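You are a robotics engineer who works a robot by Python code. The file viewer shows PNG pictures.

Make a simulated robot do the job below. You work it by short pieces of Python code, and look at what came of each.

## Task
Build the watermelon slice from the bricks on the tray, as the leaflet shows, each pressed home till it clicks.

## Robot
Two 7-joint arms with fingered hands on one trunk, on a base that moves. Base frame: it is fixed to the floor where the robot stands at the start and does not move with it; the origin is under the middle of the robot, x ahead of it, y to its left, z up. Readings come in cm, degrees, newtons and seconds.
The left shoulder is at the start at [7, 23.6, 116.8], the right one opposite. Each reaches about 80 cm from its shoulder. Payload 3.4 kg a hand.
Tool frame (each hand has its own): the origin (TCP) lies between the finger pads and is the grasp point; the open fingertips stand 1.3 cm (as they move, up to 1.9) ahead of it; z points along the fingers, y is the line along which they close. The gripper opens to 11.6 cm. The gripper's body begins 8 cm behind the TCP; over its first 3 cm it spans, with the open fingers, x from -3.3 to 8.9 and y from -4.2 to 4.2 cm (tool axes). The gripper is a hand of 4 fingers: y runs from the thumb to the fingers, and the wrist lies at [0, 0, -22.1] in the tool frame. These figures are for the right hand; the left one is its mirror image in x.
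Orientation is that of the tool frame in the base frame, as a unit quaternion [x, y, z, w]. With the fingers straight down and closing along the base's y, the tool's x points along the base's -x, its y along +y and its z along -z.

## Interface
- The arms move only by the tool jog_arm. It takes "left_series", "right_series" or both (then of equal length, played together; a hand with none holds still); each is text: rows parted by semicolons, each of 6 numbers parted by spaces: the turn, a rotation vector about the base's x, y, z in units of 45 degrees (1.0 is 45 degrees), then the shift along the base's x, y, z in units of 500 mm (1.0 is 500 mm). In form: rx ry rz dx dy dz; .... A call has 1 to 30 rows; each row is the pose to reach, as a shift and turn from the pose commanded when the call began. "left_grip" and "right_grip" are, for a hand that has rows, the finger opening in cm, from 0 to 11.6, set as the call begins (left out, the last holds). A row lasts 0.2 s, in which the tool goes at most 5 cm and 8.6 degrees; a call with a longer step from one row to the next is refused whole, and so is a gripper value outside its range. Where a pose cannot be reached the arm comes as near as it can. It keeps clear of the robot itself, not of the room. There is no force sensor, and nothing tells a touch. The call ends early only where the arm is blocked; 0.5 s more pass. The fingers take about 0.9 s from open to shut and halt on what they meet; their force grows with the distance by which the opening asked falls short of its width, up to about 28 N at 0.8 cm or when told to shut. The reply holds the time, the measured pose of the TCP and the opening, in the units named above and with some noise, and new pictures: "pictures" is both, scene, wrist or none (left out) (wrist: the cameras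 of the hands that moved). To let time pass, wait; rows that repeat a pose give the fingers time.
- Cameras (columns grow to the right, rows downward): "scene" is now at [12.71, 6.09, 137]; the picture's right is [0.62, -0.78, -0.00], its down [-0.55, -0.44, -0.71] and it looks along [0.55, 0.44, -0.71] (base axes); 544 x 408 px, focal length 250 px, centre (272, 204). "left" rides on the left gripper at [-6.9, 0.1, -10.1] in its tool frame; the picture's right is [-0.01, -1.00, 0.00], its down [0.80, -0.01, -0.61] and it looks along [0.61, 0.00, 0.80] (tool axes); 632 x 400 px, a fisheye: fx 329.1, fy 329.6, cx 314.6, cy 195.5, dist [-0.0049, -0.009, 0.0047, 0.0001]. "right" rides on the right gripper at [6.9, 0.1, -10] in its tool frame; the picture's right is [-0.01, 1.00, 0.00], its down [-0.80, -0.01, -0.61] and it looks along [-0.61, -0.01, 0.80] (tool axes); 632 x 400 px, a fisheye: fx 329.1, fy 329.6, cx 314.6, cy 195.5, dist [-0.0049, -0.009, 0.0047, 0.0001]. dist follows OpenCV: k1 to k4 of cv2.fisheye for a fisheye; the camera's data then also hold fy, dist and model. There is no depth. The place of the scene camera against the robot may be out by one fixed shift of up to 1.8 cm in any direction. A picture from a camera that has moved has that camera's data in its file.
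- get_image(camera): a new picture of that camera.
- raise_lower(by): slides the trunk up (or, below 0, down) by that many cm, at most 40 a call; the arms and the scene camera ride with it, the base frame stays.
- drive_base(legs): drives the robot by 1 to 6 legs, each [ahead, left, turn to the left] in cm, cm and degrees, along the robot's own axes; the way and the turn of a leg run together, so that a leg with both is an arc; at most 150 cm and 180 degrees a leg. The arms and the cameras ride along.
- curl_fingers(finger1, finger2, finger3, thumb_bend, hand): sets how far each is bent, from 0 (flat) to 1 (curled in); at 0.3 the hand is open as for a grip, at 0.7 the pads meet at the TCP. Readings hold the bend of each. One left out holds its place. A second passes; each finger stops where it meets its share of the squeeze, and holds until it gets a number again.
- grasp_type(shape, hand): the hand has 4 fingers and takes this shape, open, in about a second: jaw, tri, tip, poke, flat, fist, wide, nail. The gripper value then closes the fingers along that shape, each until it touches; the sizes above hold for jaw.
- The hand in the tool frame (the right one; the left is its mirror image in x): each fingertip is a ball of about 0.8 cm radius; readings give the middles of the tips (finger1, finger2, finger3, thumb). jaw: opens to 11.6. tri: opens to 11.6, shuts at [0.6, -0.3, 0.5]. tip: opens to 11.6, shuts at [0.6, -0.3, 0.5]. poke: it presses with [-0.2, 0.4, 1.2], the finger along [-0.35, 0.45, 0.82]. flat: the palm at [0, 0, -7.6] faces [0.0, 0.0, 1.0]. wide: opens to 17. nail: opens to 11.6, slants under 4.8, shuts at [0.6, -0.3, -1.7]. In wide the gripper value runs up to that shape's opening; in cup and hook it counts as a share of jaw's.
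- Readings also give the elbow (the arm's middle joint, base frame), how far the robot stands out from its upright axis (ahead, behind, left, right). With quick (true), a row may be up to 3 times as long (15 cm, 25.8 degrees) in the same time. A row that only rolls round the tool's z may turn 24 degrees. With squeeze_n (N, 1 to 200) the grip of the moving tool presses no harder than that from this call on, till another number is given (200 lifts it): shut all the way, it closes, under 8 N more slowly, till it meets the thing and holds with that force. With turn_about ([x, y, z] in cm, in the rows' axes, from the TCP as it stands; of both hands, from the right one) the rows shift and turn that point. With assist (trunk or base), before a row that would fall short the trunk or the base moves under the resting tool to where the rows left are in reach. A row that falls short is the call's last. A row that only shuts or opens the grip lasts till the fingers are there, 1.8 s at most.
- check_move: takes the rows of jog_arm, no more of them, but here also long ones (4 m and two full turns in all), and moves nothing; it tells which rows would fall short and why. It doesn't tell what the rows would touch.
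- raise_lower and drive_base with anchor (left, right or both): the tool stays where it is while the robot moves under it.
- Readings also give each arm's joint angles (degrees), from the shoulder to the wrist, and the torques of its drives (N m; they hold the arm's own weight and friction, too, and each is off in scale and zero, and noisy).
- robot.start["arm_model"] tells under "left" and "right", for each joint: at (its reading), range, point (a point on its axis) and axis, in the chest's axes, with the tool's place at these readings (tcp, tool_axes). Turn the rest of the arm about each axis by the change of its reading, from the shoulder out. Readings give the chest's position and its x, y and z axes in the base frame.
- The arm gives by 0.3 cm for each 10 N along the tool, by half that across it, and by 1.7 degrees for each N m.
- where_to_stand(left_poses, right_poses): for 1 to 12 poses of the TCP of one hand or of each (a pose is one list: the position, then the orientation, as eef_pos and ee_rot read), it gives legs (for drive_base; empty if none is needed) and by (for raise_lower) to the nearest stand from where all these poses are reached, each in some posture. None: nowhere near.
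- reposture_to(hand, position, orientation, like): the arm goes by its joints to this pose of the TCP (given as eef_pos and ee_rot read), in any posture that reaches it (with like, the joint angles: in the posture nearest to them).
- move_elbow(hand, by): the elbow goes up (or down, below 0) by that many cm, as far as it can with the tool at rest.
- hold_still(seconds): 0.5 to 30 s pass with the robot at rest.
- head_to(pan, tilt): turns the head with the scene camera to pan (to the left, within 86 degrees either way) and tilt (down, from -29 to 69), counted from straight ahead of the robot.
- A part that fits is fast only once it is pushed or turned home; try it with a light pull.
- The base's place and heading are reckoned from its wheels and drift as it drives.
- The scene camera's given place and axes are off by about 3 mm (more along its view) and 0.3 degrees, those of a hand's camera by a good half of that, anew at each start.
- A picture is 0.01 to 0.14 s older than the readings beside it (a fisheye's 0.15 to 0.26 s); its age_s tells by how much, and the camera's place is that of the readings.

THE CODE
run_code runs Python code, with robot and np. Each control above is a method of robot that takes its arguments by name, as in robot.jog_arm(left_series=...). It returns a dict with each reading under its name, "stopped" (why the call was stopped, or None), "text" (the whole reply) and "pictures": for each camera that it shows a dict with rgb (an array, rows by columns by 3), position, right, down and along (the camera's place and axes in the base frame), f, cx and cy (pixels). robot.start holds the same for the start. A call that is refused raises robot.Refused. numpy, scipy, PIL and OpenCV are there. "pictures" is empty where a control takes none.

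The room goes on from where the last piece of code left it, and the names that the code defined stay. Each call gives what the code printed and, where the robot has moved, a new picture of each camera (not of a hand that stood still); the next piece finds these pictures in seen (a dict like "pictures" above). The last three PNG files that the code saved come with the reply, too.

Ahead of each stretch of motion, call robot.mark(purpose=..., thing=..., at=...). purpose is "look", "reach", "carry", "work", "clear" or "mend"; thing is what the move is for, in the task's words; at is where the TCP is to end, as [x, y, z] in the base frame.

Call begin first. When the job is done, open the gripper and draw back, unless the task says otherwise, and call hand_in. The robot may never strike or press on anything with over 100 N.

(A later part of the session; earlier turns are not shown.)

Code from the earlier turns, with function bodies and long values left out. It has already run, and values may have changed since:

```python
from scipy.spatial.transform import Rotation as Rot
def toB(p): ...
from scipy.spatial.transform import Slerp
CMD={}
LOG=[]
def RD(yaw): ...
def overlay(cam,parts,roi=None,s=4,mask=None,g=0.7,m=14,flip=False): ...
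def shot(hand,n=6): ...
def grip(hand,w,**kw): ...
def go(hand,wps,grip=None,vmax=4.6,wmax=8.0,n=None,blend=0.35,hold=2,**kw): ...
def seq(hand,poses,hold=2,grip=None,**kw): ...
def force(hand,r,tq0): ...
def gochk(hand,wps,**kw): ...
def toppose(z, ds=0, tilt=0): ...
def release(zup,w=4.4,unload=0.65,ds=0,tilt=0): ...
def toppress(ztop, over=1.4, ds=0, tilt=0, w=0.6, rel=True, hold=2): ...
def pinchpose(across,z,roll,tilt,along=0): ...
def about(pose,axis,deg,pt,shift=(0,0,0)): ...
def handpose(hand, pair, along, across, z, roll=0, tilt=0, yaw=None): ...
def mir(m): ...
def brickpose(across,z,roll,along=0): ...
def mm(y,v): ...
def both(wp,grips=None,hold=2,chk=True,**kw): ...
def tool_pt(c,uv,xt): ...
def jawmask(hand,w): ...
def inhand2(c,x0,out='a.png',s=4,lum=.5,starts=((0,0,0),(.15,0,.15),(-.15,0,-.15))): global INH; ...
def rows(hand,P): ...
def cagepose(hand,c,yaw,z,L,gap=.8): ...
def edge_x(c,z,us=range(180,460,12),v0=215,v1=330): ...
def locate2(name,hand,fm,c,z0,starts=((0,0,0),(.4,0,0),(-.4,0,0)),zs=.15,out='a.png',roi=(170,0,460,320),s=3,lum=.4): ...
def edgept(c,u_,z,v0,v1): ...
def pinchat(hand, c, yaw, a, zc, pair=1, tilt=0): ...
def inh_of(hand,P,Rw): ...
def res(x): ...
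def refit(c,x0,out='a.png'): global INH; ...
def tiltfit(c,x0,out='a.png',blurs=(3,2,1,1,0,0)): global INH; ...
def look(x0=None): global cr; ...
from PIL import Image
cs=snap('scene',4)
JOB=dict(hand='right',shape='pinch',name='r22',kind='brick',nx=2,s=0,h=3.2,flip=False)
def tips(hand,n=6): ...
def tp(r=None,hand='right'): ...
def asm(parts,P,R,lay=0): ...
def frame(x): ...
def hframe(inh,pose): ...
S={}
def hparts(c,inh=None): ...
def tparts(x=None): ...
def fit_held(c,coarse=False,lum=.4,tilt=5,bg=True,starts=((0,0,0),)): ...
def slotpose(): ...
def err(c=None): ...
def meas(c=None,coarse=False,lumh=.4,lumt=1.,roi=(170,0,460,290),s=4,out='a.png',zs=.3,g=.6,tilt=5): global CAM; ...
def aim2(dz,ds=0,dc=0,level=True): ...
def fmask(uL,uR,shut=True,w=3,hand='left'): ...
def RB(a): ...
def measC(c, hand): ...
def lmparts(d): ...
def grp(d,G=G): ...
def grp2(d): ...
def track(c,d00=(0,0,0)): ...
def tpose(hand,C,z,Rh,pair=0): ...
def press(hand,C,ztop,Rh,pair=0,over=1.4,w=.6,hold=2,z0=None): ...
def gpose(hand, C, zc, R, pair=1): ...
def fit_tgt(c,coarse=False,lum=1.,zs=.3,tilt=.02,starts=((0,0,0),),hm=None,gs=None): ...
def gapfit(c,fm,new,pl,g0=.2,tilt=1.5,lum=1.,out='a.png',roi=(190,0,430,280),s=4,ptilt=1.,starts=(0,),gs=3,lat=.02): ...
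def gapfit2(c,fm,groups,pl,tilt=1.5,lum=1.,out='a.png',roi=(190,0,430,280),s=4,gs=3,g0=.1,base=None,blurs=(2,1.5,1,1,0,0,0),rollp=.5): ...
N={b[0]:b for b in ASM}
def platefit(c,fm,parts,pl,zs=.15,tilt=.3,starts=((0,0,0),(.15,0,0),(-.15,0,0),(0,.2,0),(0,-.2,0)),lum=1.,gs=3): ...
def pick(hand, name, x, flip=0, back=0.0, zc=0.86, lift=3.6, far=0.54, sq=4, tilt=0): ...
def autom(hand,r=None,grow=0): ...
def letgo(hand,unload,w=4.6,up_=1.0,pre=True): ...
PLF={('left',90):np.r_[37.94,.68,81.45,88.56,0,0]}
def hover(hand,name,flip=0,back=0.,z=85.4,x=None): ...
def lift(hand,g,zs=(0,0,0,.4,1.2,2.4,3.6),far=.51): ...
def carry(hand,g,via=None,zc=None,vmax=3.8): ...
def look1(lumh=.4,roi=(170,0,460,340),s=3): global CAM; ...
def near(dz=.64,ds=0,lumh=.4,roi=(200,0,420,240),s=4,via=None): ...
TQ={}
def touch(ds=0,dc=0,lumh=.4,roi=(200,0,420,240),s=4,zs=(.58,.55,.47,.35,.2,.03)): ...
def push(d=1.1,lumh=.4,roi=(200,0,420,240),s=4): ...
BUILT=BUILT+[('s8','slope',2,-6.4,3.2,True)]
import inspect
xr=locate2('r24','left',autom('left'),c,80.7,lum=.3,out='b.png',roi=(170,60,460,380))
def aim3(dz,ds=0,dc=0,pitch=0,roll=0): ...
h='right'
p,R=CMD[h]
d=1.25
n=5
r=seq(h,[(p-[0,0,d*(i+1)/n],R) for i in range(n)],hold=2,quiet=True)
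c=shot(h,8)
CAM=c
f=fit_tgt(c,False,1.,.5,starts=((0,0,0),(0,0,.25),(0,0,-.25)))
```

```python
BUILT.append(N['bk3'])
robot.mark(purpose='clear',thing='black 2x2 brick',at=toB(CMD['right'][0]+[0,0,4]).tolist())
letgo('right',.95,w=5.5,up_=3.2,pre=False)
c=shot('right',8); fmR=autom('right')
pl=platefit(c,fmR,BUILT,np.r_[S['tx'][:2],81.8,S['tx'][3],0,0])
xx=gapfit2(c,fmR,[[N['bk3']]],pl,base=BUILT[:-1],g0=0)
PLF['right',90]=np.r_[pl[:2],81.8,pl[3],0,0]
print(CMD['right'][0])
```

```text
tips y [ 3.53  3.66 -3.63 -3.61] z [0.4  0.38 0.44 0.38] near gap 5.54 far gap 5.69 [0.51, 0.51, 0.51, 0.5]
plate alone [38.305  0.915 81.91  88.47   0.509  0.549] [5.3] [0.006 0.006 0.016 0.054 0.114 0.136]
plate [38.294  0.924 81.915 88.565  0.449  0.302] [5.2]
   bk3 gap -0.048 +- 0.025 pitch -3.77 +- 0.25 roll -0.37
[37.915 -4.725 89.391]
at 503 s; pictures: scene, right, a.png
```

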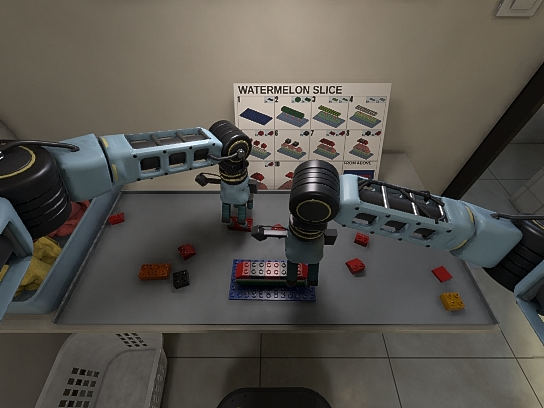

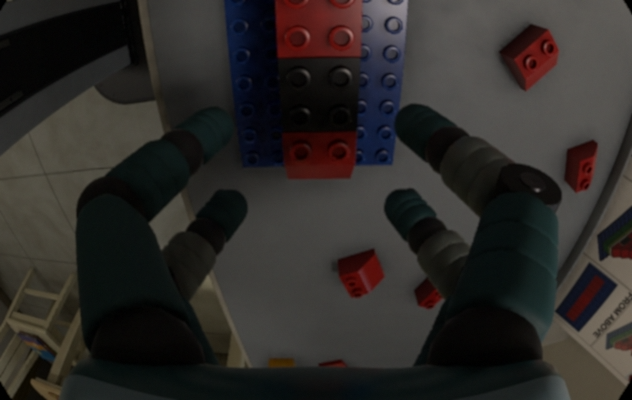

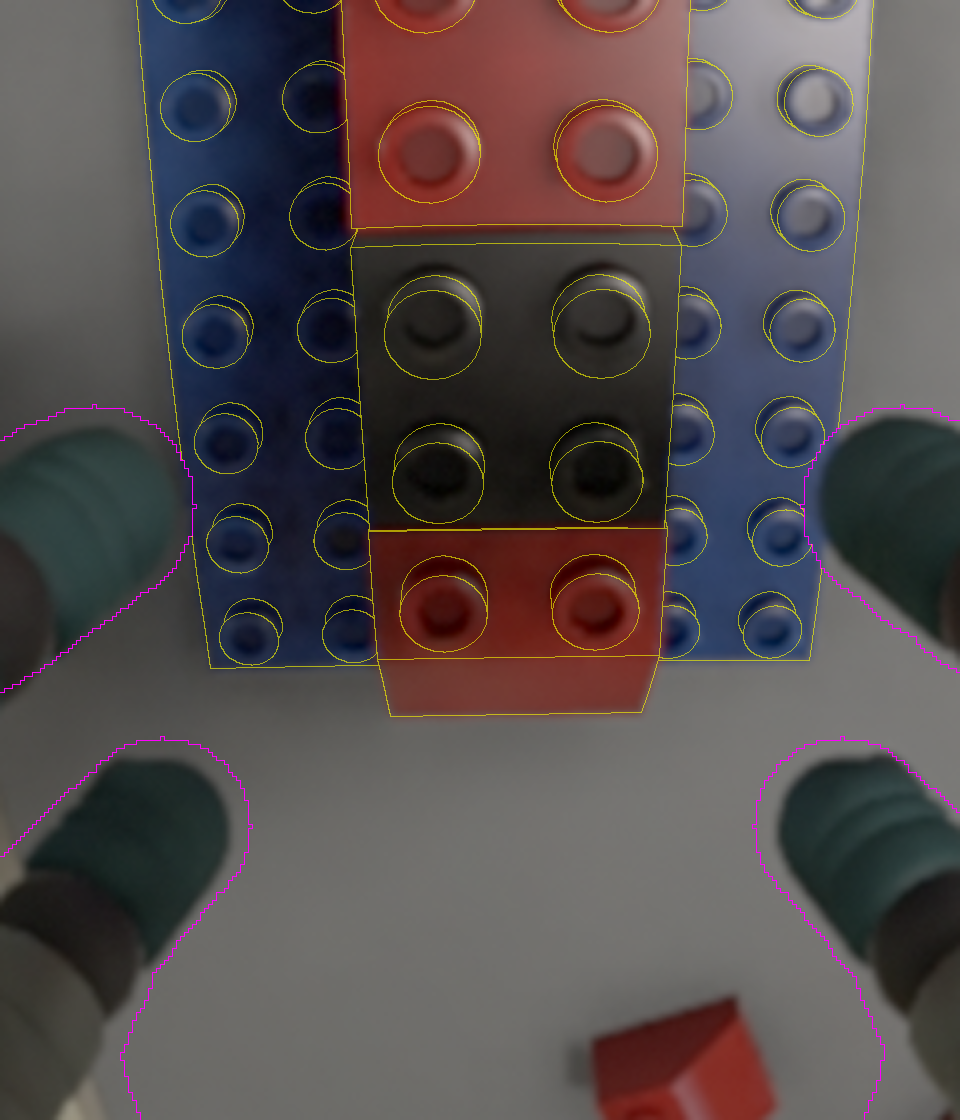

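```python
gh=hover('right','s6',flip=180,back=.25,z=85.8); p,R=CMD['right']
robot.mark(purpose='reach',thing='red slope brick',at=toB(gh[0]).tolist())
sl=Slerp([0,1],Rot.from_matrix([R,gh[1]]))
gochk('right',[(p+[1.5,-4,.6],sl(.22).as_matrix()),(gh[0]+[-1.2,1.8,1.8],sl(.9).as_matrix()),gh],grip=4.6,vmax=4,wmax=8.4,hold=2)
c=shot('right',8); x6=locate2('s6','right',autom('right'),c,81.15,lum=.3,out='b.png')
robot.mark(purpose='reach',thing='red 2x4 brick',at=toB(np.r_[xr[:2],82]).tolist())
R=RD(xr[2]); g=gpose('left',xr[:2],xr[3]+.86,R,pair=0)
go('left',[(np.r_[g[0][:2],(g[0][2]+CMD['left'][0][2])/2+.3],R),g],vmax=1.6,hold=1,quiet=True)
grip('left',0,squeeze_n=5,quiet=True); tp(hand='left')
S.clear(); S.update(hand='left',held=[('r24','brick',4,0,0,False)],inh=np.array([-.2,.2,1.35,0,0,0.]),tp='model',tx=np.array(PLF['left',90],float)+[0,.28,0,0,0,0],slot=(0,5.12,False)); JOB['hand']='left'
robot.mark(purpose='carry',thing='red 2x4 brick',at=toB(np.array([38.2,.9,89.])).tolist())
lift('left',g,far=None)
c=shot('left',8); S['fm']=autom('left'); f=fit_held(c,True,bg=False); print(f['x'],f['rms'])
Image.fromarray(overlay(c,hparts(c),roi=(170,0,460,290),s=3,mask=S['fm'],g=.6)).save('a.png')
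```

```text
right t 505.4 cmd [ 51.123 -23.438  85.8  ] yaw -24.9 dev [ 0.058  0.036 -0.12 ] [ 0.1 -0.   0.1] w 4.57 
   q [68.1, 47.0, -76.1, 90.5, 75.1, -87.5, -23.1] tq [12.2, 0.71, 5.49, 1.48, -0.06, 0.14, -0.07]
locate s6 [ 48.957 -22.464 -25.585  80.994] moved [-0.381  0.067 -0.64 ] [3.2]
   tips y [ 2.7   2.55 -2.38 -2.31] z [0.4  0.47 0.41 0.36] near gap 3.41 far gap 3.33 [0.57, 0.58, 0.59, 0.59]
   tips y [ 2.4   2.23 -1.87 -1.71] z [0.42 0.44 0.45 0.29] near gap 2.51 far gap 2.50 [0.59, 0.6, 0.63, 0.62]
[-0.066  0.446  1.409 -0.82  -0.055  2.406] [2.6]
at 509 s; pictures: scene, right, left, b.png, a.png
```

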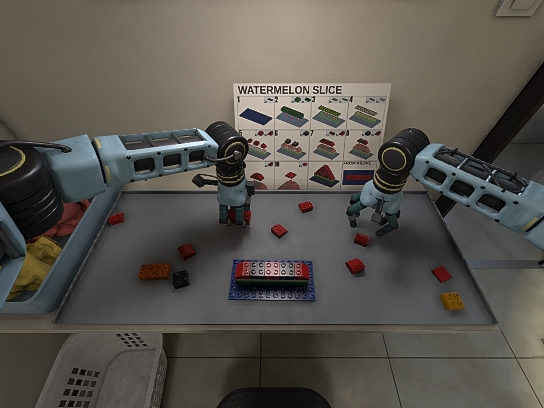

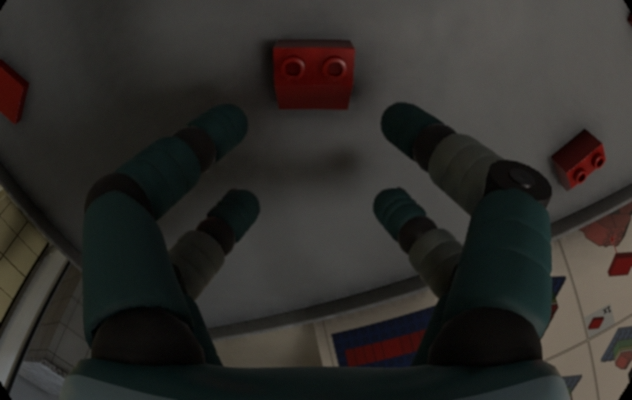

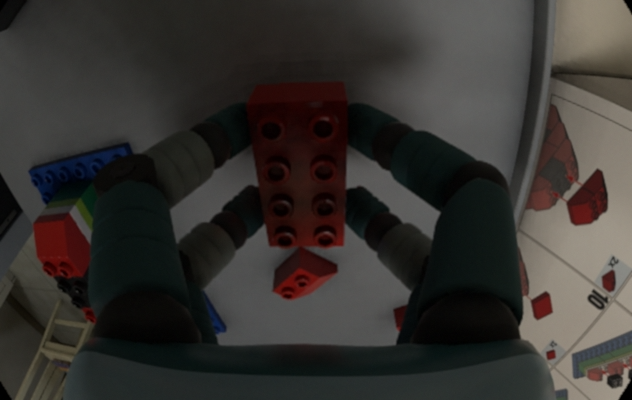

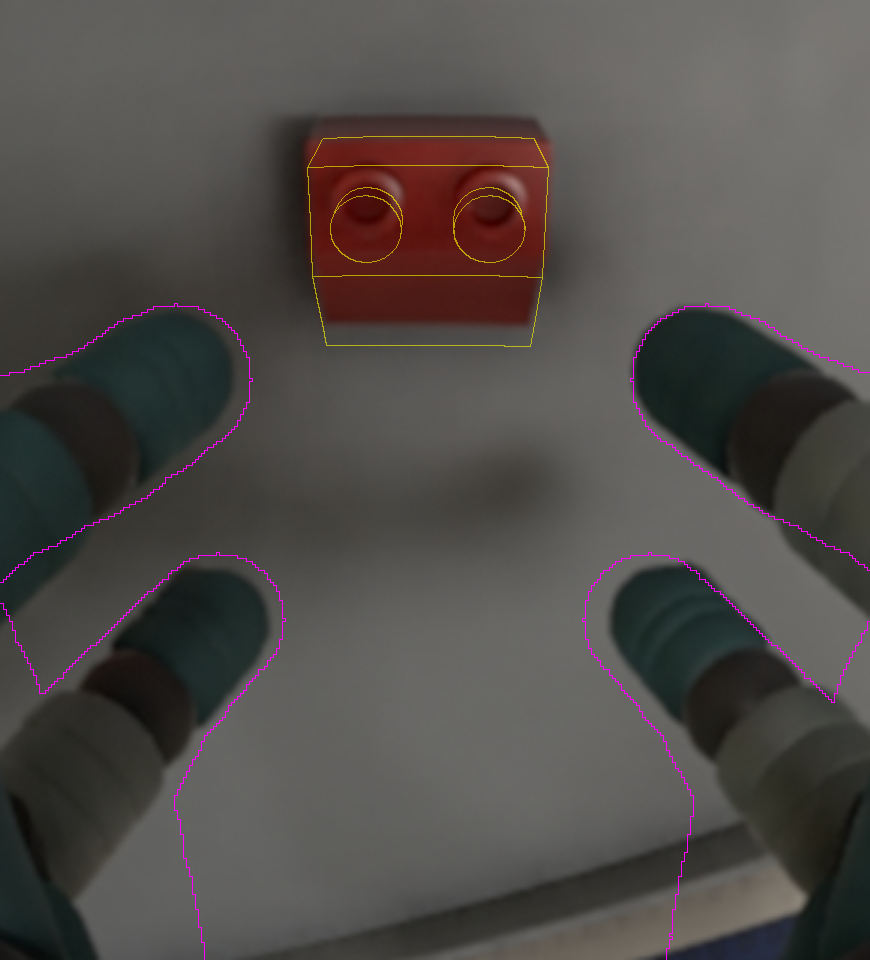

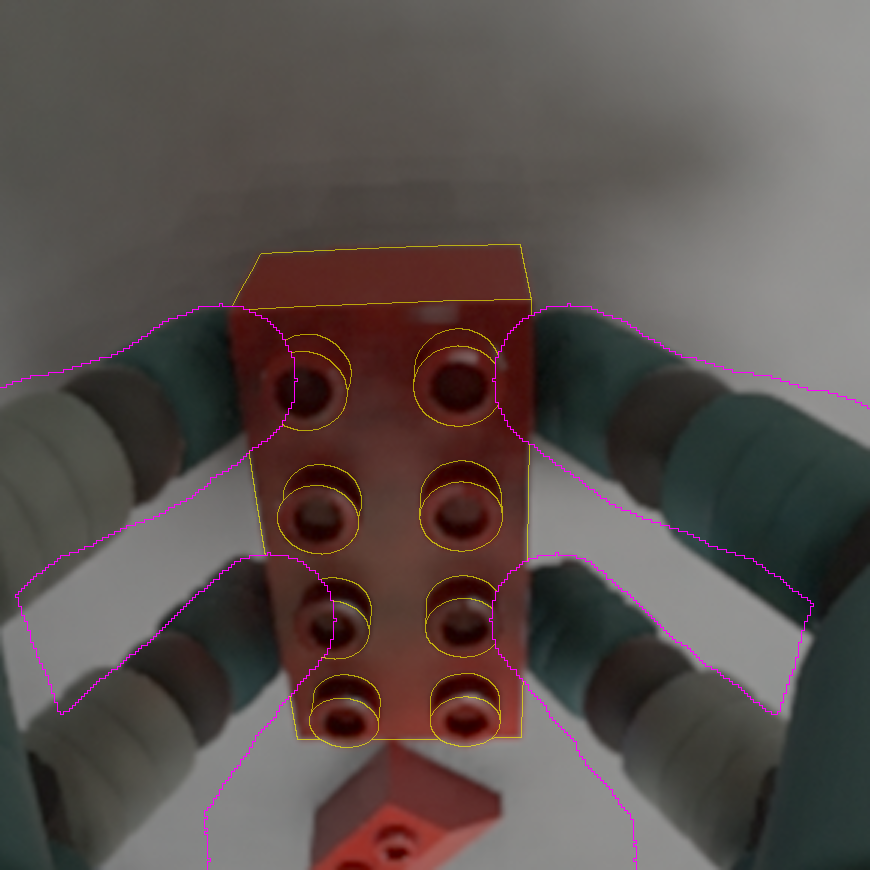

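```python
gg=aim2(1.3,0,level=False); print(gg[0],CMD['left'][0])
carry('left',gg,zc=gg[0][2]+1.2)
look1()
```

```text
[38.444  0.822 89.272] [53.39   9.262 85.623]
left t 511.5 cmd [38.444  0.822 89.272] yaw 86.1 dev [ 0.113  0.083 -0.122] [ 0.2 -0.1  0. ] w 2.7 
   q [94.4, 19.3, -104.2, 106.1, -88.9, 76.8, 82.2] tq [11.98, 0.34, 6.11, -0.98, 0.08, -0.11, 0.1]
   tips y [ 2.4   2.23 -1.87 -1.71] z [0.42 0.44 0.45 0.29] near gap 2.51 far gap 2.50 [0.59, 0.6, 0.63, 0.62]
target [37.929  0.795 81.345 88.657] [7.4] sd [0.005 0.006 0.014 0.05 ] | in hand [-0.072  0.449  1.407 -0.658 -0.308  2.35 ] [2.1] sd [0.006 0.006 0.008 0.149 0.086 0.057]
  ERR along 0.130 across -0.048 height 1.407 | roll 0.15 pitch -0.25 yaw -0.20
at 512 s; pictures: scene, left, a.png
```

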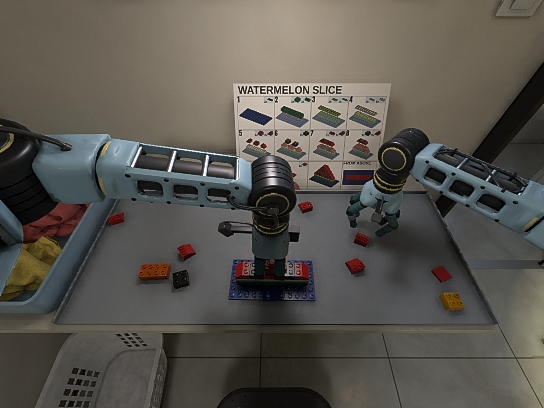

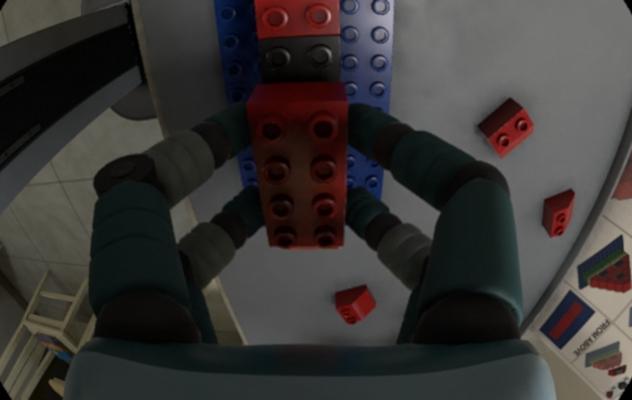

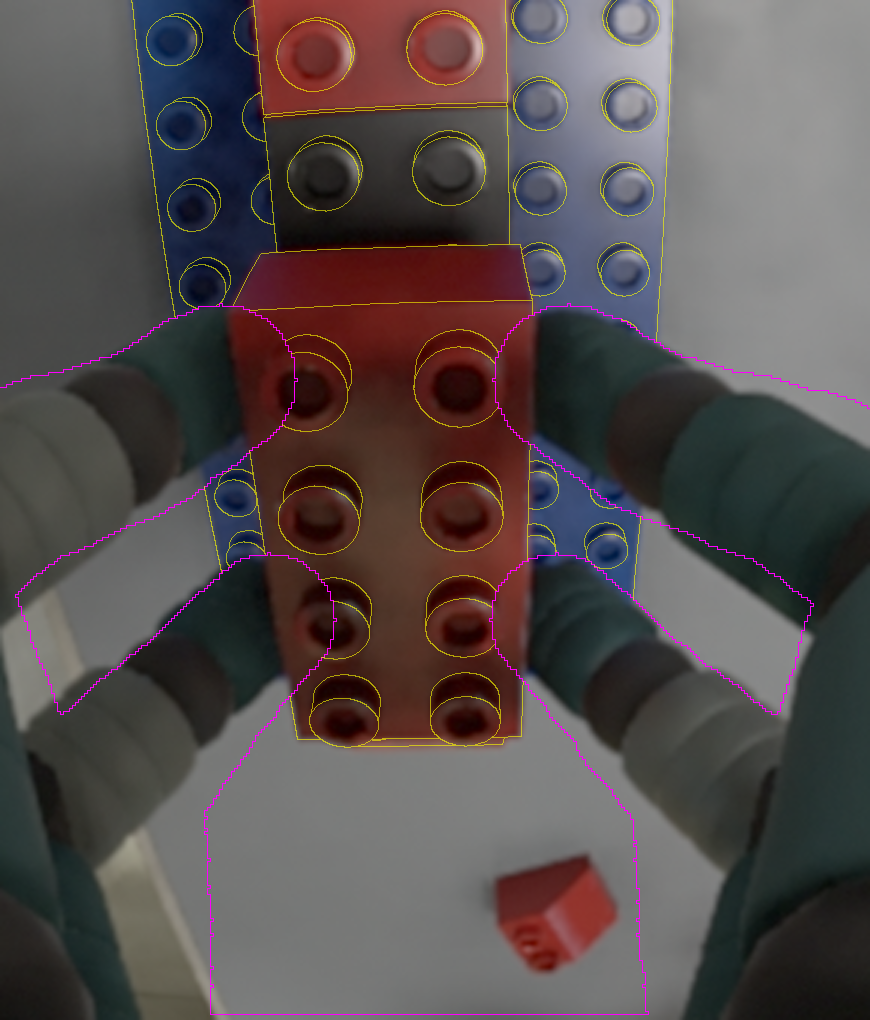

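```python
near(.64,roi=(200,0,420,270))
```

```text
target [37.936  0.853 81.282 88.939] [7.8] sd [0.004 0.005 0.012 0.046] | in hand [-0.056  0.454  1.428 -0.488 -0.249  2.368] [2.0] sd [0.008 0.005 0.009 0.153 0.09  0.058]
  ERR along -0.073 across 0.012 height 0.682 | roll 0.18 pitch 0.06 yaw -0.26
at 513 s; pictures: scene, left, a.png
```

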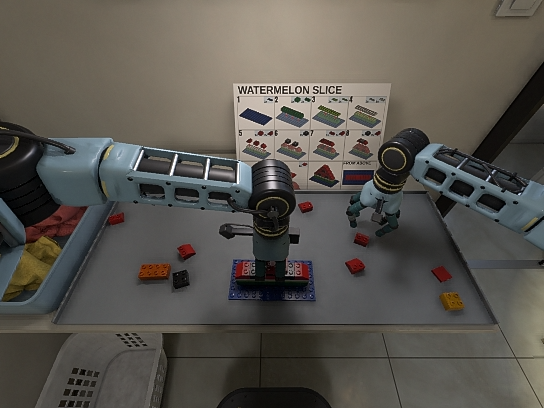

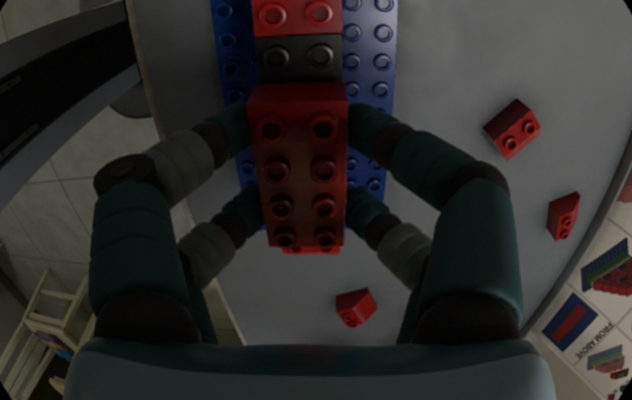

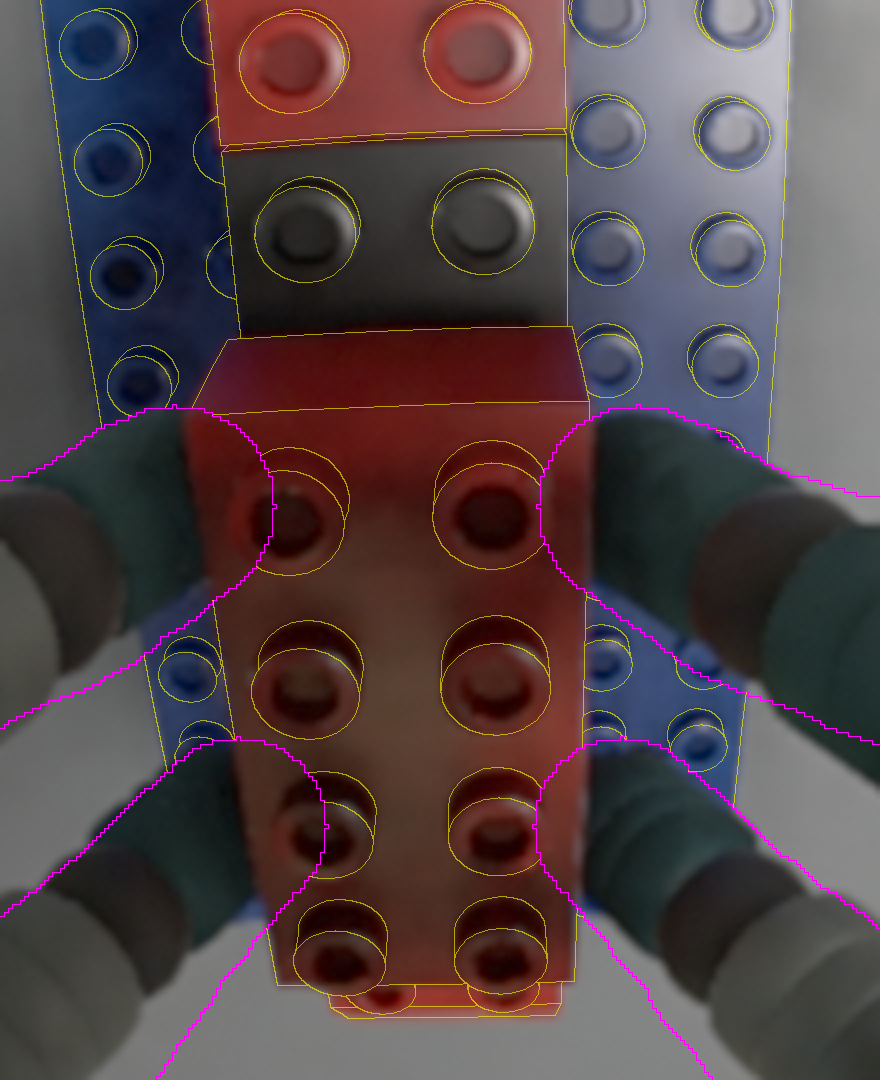

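```python
robot.mark(purpose='work',thing='red 2x4 brick',at=toB(aim2(0,level=False)[0]).tolist())
touch(roi=(200,0,420,270))
```

```text
force (array([-0.057,  1.166, 10.672]), np.float64(10.126531991533769))
target [37.999  0.805 80.921 88.699] [8.0] sd [0.004 0.005 0.011 0.042] | in hand [-0.045  0.451  1.4   -0.552  0.052  2.398] [2.0] sd [0.007 0.006 0.008 0.16  0.087 0.053]
  ERR along 0.036 across 0.060 height 0.419 | roll -0.04 pitch 0.31 yaw 0.27
at 515 s; pictures: scene, a.png
```

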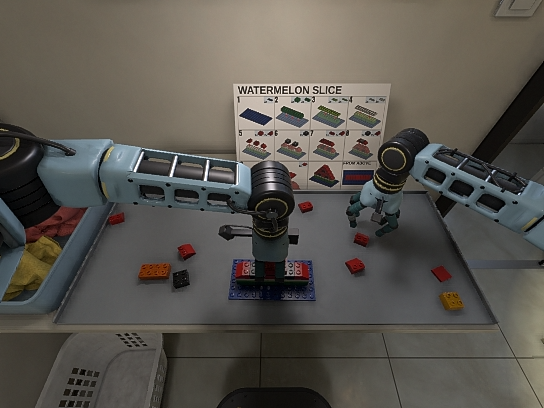

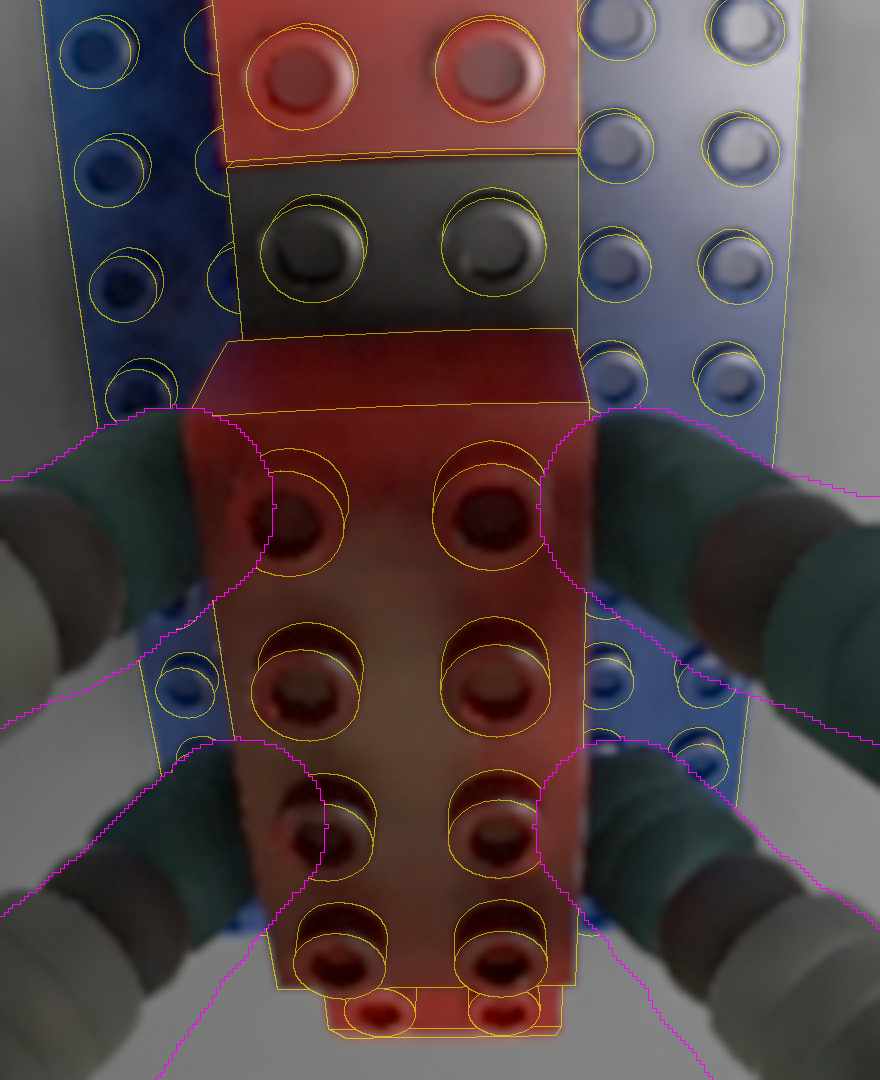

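```python
h='left'; p,R=CMD[h]; Pt,Rt=slotpose(); d=-(Rt[:,0]*.036+Rt[:,1]*.06); d/=np.linalg.norm(d)
r=seq(h,[(p+[0,0,.15]+d*.03,R),(p+[0,0,.18]+d*.12,R),(p+[0,0,.18]+d*.22,R),(p+[0,0,.05]+d*.22,R),(p+[0,0,-.05]+d*.16,R)],hold=3,quiet=True); print('force',force(h,r,TQ[h]))
meas(shot(h,8),roi=(200,0,420,270),zs=.5)
```

```text
force (array([-3.082,  3.588, 10.407]), np.float64(6.976841943768403))
target [38.07   0.836 80.973 88.728] [7.7] sd [0.004 0.005 0.01  0.041] | in hand [-0.067  0.465  1.383 -0.427 -0.142  2.215] [2.0] sd [0.008 0.006 0.009 0.169 0.097 0.06 ]
  ERR along -0.056 across 0.009 height 0.335 | roll 0.06 pitch 0.11 yaw 0.06
at 517 s; pictures: scene, a.png
```

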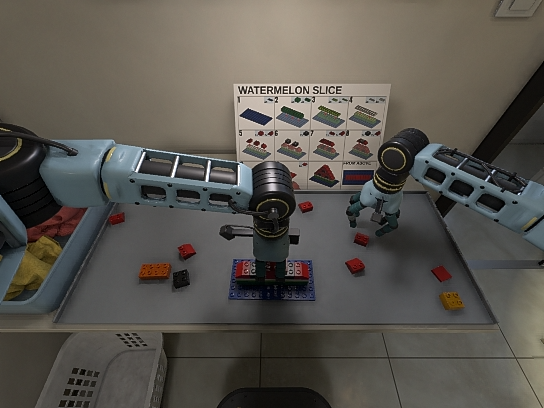

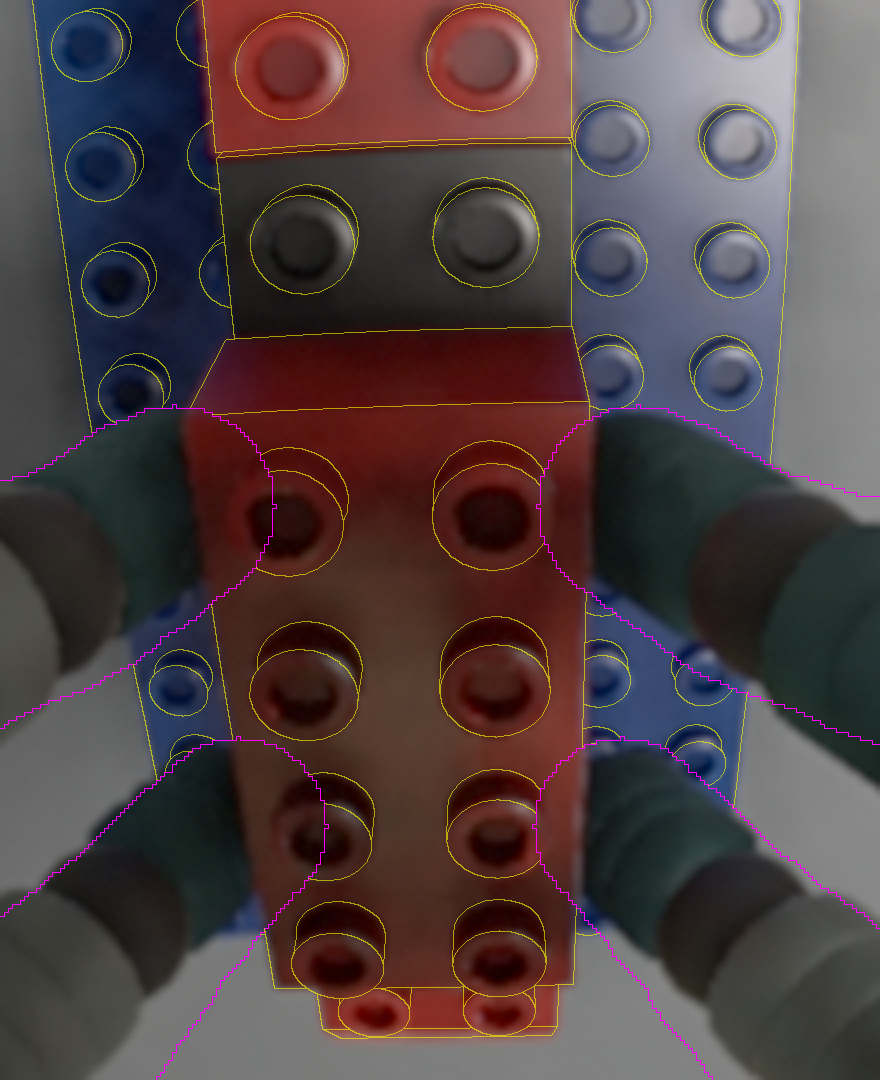

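```python
p,R=CMD['left']; p2=p-d*.1
r=seq('left',[(p2-[0,0,1.3*(i+1)/5],R) for i in range(5)],hold=2,quiet=True); tp(hand='left'); print('force',force('left',r,TQ['left']))
S['tx'][2]-=.7; S['inh'][2]-=.2
c=shot('left',8); S['fm']=autom('left'); fit_held(c,True,bg=False,starts=((0,0,0),(0,0,-.3))); fit_tgt(c,False,lum=1,zs=.5,starts=((0,0,0),(0,0,.25),(0,0,-.25)))
meas(c,roi=(200,0,420,270),zs=.5)
```

```text
tips y [ 2.36  2.23 -1.88 -1.73] z [0.39 0.44 0.34 0.12] near gap 2.49 far gap 2.51 [0.6, 0.61, 0.63, 0.61]
force (array([-0.847,  2.575, 33.606]), np.float64(31.941491908997694))
target [37.997  0.881 80.083 88.781] [7.5] sd [0.004 0.005 0.01  0.038] | in hand [-0.061  0.444  1.277 -0.279 -0.229  2.178] [2.1] sd [0.009 0.006 0.01  0.17  0.103 0.061]
  ERR along -0.054 across -0.001 height 0.031 | roll 0.19 pitch 0.03 yaw -0.03
at 518 s; pictures: scene, left, a.png
```

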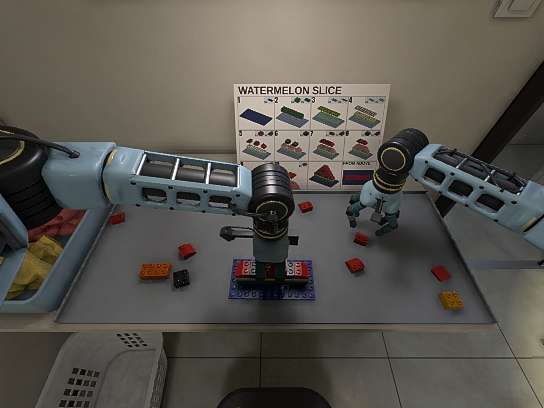

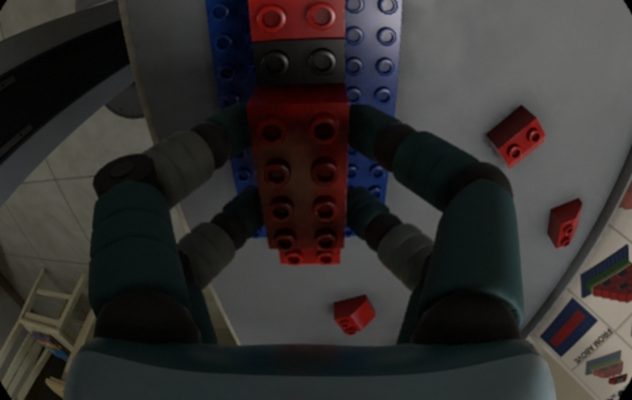

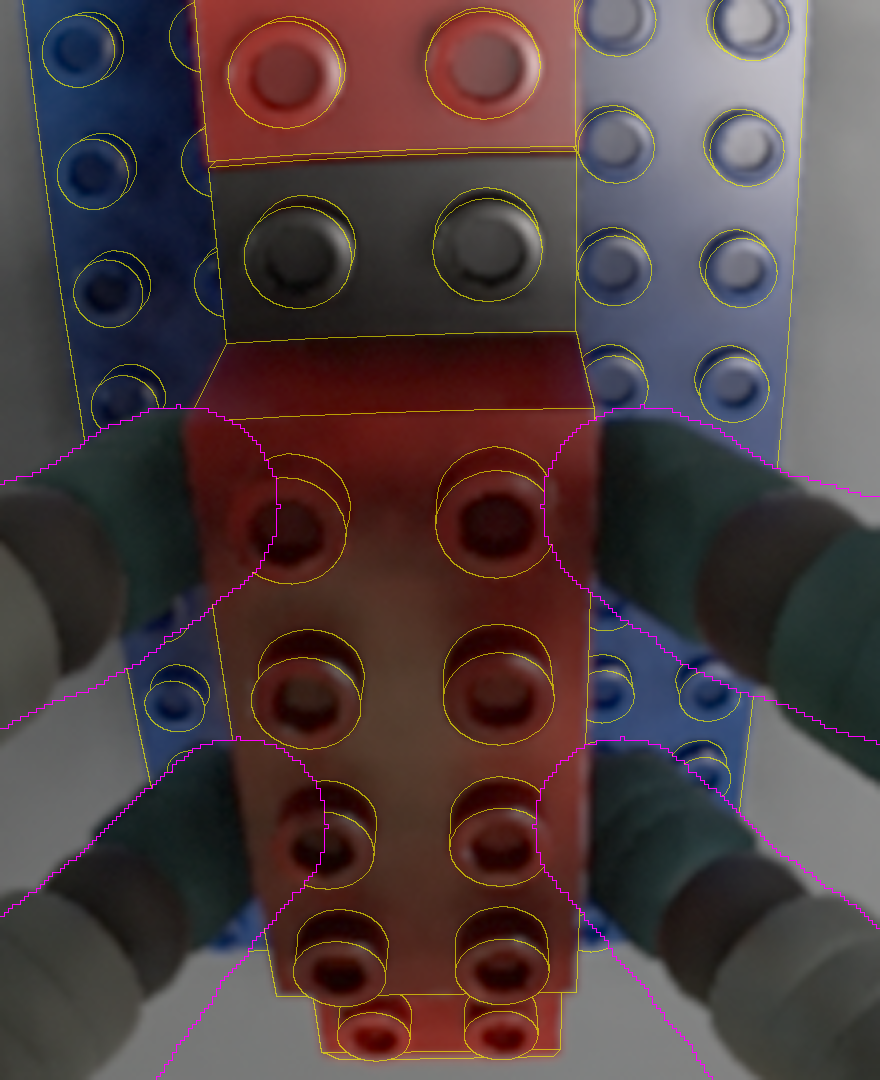

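```python
p,R=CMD['left']
r=seq('left',[(p-[0,0,.2],R),(p-[0,0,.4],R)],hold=2,quiet=True); tp(hand='left'); print('force',force('left',r,TQ['left']))
S['tx'][2]-=.3
c=shot('left',8); fit_held(c,True,bg=False,starts=((0,0,0),(0,0,-.3))); fit_tgt(c,False,lum=1,zs=.5,starts=((0,0,0),(0,0,.25),(0,0,-.25)))
meas(c,roi=(200,0,420,270),zs=.5)
```

```text
tips y [ 2.36  2.23 -1.88 -1.73] z [0.39 0.44 0.34 0.12] near gap 2.49 far gap 2.51 [0.6, 0.61, 0.63, 0.61]
force (array([-1.703,  4.353, 43.031]), np.float64(40.05092717101214))
target [38.009  0.886 79.725 88.737] [7.5] sd [0.004 0.005 0.009 0.038] | in hand [-0.046  0.435  1.257 -0.277 -0.229  2.124] [2.1] sd [0.011 0.006 0.012 0.161 0.113 0.06 ]
  ERR along -0.074 across 0.002 height 0.007 | roll 0.19 pitch 0.04 yaw -0.04
at 519 s; pictures: scene, a.png
```

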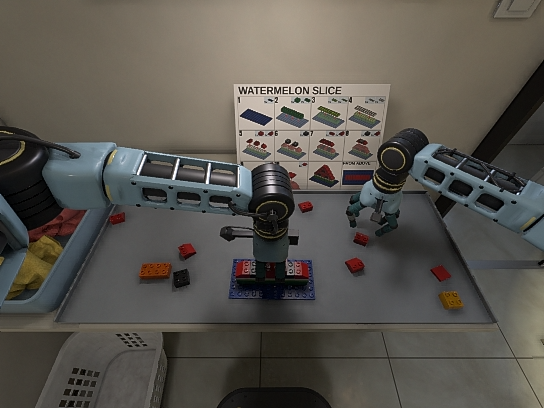

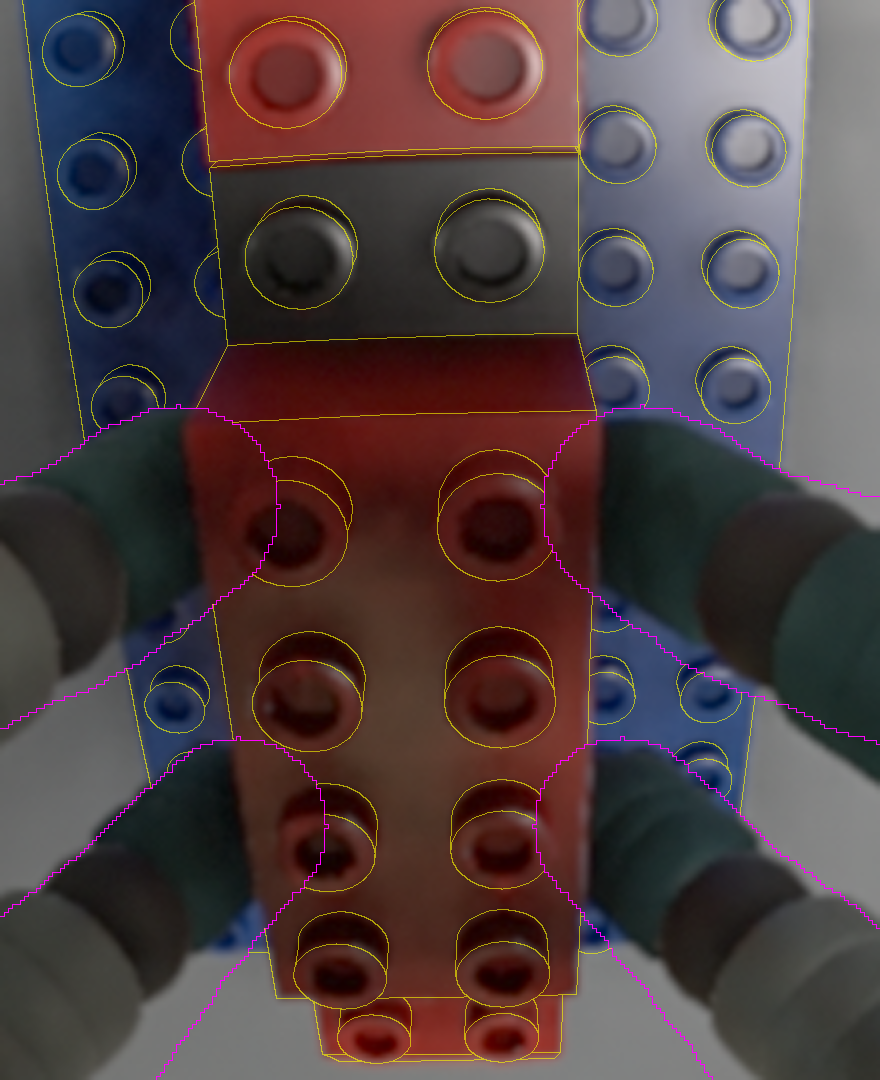

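```python
N['r24']=('r24','brick',4,0,5.12,False); BUILT.append(N['r24'])
robot.mark(purpose='clear',thing='red 2x4 brick',at=toB(CMD['left'][0]+[0,0,5]).tolist())
letgo('left',1.6,w=4.6,up_=3.0,pre=True)
c=shot('left',8); fmL=autom('left')
pl=platefit(c,fmL,BUILT,np.r_[S['tx'][:2],81.5,S['tx'][3],0,0])
xx=gapfit2(c,fmL,[[N['r24']]],pl,base=BUILT[:-1],g0=0)
PLF['left',90]=np.r_[pl[:2],81.45,pl[3],0,0]
print(CMD['left'][0])
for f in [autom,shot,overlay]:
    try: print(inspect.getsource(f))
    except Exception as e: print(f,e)
cs=shot('scene',8); print(cs.keys())
```

```text
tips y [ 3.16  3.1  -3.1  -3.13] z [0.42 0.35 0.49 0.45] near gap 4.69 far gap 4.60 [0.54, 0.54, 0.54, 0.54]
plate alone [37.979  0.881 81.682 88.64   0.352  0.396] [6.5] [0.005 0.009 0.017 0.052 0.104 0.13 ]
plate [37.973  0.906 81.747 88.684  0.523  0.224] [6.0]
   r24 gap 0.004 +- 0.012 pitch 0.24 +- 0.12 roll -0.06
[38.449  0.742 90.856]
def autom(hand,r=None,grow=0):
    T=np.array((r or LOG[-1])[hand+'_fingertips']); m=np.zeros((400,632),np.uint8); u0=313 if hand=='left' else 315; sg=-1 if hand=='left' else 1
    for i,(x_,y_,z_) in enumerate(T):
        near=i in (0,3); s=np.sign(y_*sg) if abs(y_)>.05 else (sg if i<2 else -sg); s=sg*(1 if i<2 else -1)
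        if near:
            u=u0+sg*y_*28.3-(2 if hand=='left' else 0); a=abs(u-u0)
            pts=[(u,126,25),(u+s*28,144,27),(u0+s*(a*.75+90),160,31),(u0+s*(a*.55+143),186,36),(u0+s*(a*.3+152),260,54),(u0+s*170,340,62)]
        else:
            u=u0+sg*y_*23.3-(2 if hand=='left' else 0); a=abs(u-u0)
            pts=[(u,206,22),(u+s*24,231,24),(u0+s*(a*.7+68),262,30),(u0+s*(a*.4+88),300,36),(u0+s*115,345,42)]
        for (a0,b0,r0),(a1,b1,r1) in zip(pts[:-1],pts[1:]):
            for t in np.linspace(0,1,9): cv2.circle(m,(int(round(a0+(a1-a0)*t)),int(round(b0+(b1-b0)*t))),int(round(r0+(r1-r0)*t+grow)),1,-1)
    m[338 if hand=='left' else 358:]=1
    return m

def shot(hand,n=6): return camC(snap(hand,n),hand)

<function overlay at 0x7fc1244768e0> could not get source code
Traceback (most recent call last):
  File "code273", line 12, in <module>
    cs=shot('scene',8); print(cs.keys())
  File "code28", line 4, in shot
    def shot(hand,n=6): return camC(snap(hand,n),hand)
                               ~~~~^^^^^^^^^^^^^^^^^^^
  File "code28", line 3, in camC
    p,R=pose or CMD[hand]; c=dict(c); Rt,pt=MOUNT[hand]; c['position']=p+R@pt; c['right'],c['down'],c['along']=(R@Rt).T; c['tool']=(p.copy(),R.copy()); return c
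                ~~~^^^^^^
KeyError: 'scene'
at 521 s; pictures: scene, left, a.png
```

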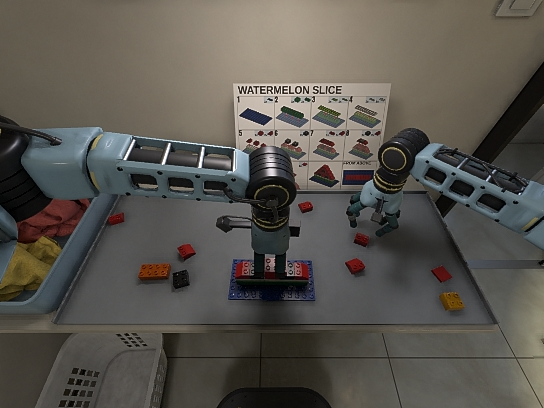

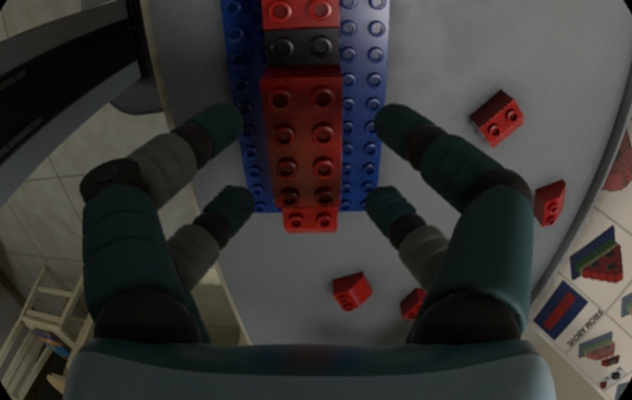

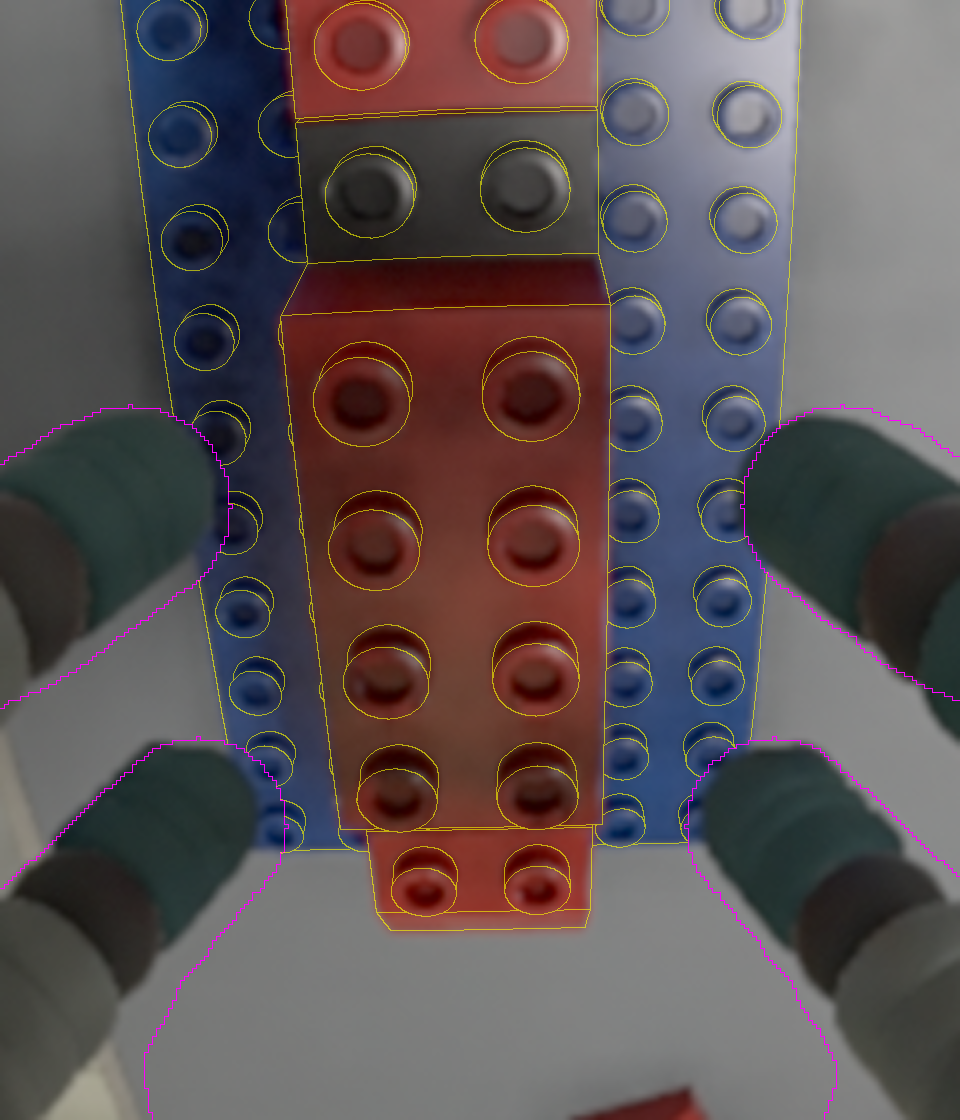

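```python
gh=hover('left','s1',flip=0,back=.8,z=89.3); gh=(gh[0]+[0,-1.0,0],gh[1]); p,R=CMD['left']
robot.mark(purpose='reach',thing='red slope brick',at=toB(gh[0]).tolist())
sl=Slerp([0,1],Rot.from_matrix([R,gh[1]]))
gochk('left',[(p+[2,5,.8],sl(.14).as_matrix()),(gh[0]+[-2,-4.5,1.5],sl(.9).as_matrix()),gh],grip=3.0,vmax=4.4,wmax=8.4,hold=3)
c=shot('left',8); CL=c; x1=locate2('s1','left',autom('left'),c,80.7,lum=.3,out='b.png',roi=(100,0,560,300),s=2,starts=((0,0,0),(.5,0,0),(-.5,0,0),(0,.5,0),(0,-.5,0)))
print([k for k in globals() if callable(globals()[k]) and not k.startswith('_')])
```

```text
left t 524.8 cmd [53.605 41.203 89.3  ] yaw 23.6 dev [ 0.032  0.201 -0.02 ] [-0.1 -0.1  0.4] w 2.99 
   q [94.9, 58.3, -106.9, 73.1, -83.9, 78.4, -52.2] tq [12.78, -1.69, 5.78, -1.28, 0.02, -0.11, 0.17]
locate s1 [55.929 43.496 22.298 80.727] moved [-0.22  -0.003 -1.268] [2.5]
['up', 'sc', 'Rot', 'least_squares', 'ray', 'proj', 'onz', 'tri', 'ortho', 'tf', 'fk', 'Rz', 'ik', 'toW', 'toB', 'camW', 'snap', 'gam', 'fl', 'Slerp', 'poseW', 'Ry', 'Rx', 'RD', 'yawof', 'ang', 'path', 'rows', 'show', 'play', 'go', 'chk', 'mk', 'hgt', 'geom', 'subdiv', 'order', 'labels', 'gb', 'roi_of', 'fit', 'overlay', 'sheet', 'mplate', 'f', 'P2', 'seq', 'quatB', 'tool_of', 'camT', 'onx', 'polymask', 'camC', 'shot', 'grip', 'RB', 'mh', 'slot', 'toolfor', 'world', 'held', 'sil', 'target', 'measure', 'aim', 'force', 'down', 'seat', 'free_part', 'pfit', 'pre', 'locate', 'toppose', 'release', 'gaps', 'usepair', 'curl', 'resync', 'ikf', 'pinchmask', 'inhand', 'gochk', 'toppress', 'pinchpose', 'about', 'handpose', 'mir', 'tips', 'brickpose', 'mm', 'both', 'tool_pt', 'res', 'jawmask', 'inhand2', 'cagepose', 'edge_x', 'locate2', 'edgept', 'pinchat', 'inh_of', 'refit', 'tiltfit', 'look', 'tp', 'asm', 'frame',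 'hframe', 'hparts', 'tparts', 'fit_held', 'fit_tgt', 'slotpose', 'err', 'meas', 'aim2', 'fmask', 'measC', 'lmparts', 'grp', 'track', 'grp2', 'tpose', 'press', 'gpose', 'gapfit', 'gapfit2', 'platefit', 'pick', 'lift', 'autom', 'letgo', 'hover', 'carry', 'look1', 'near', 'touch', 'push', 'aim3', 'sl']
at 525 s; pictures: scene, left, b.png
```

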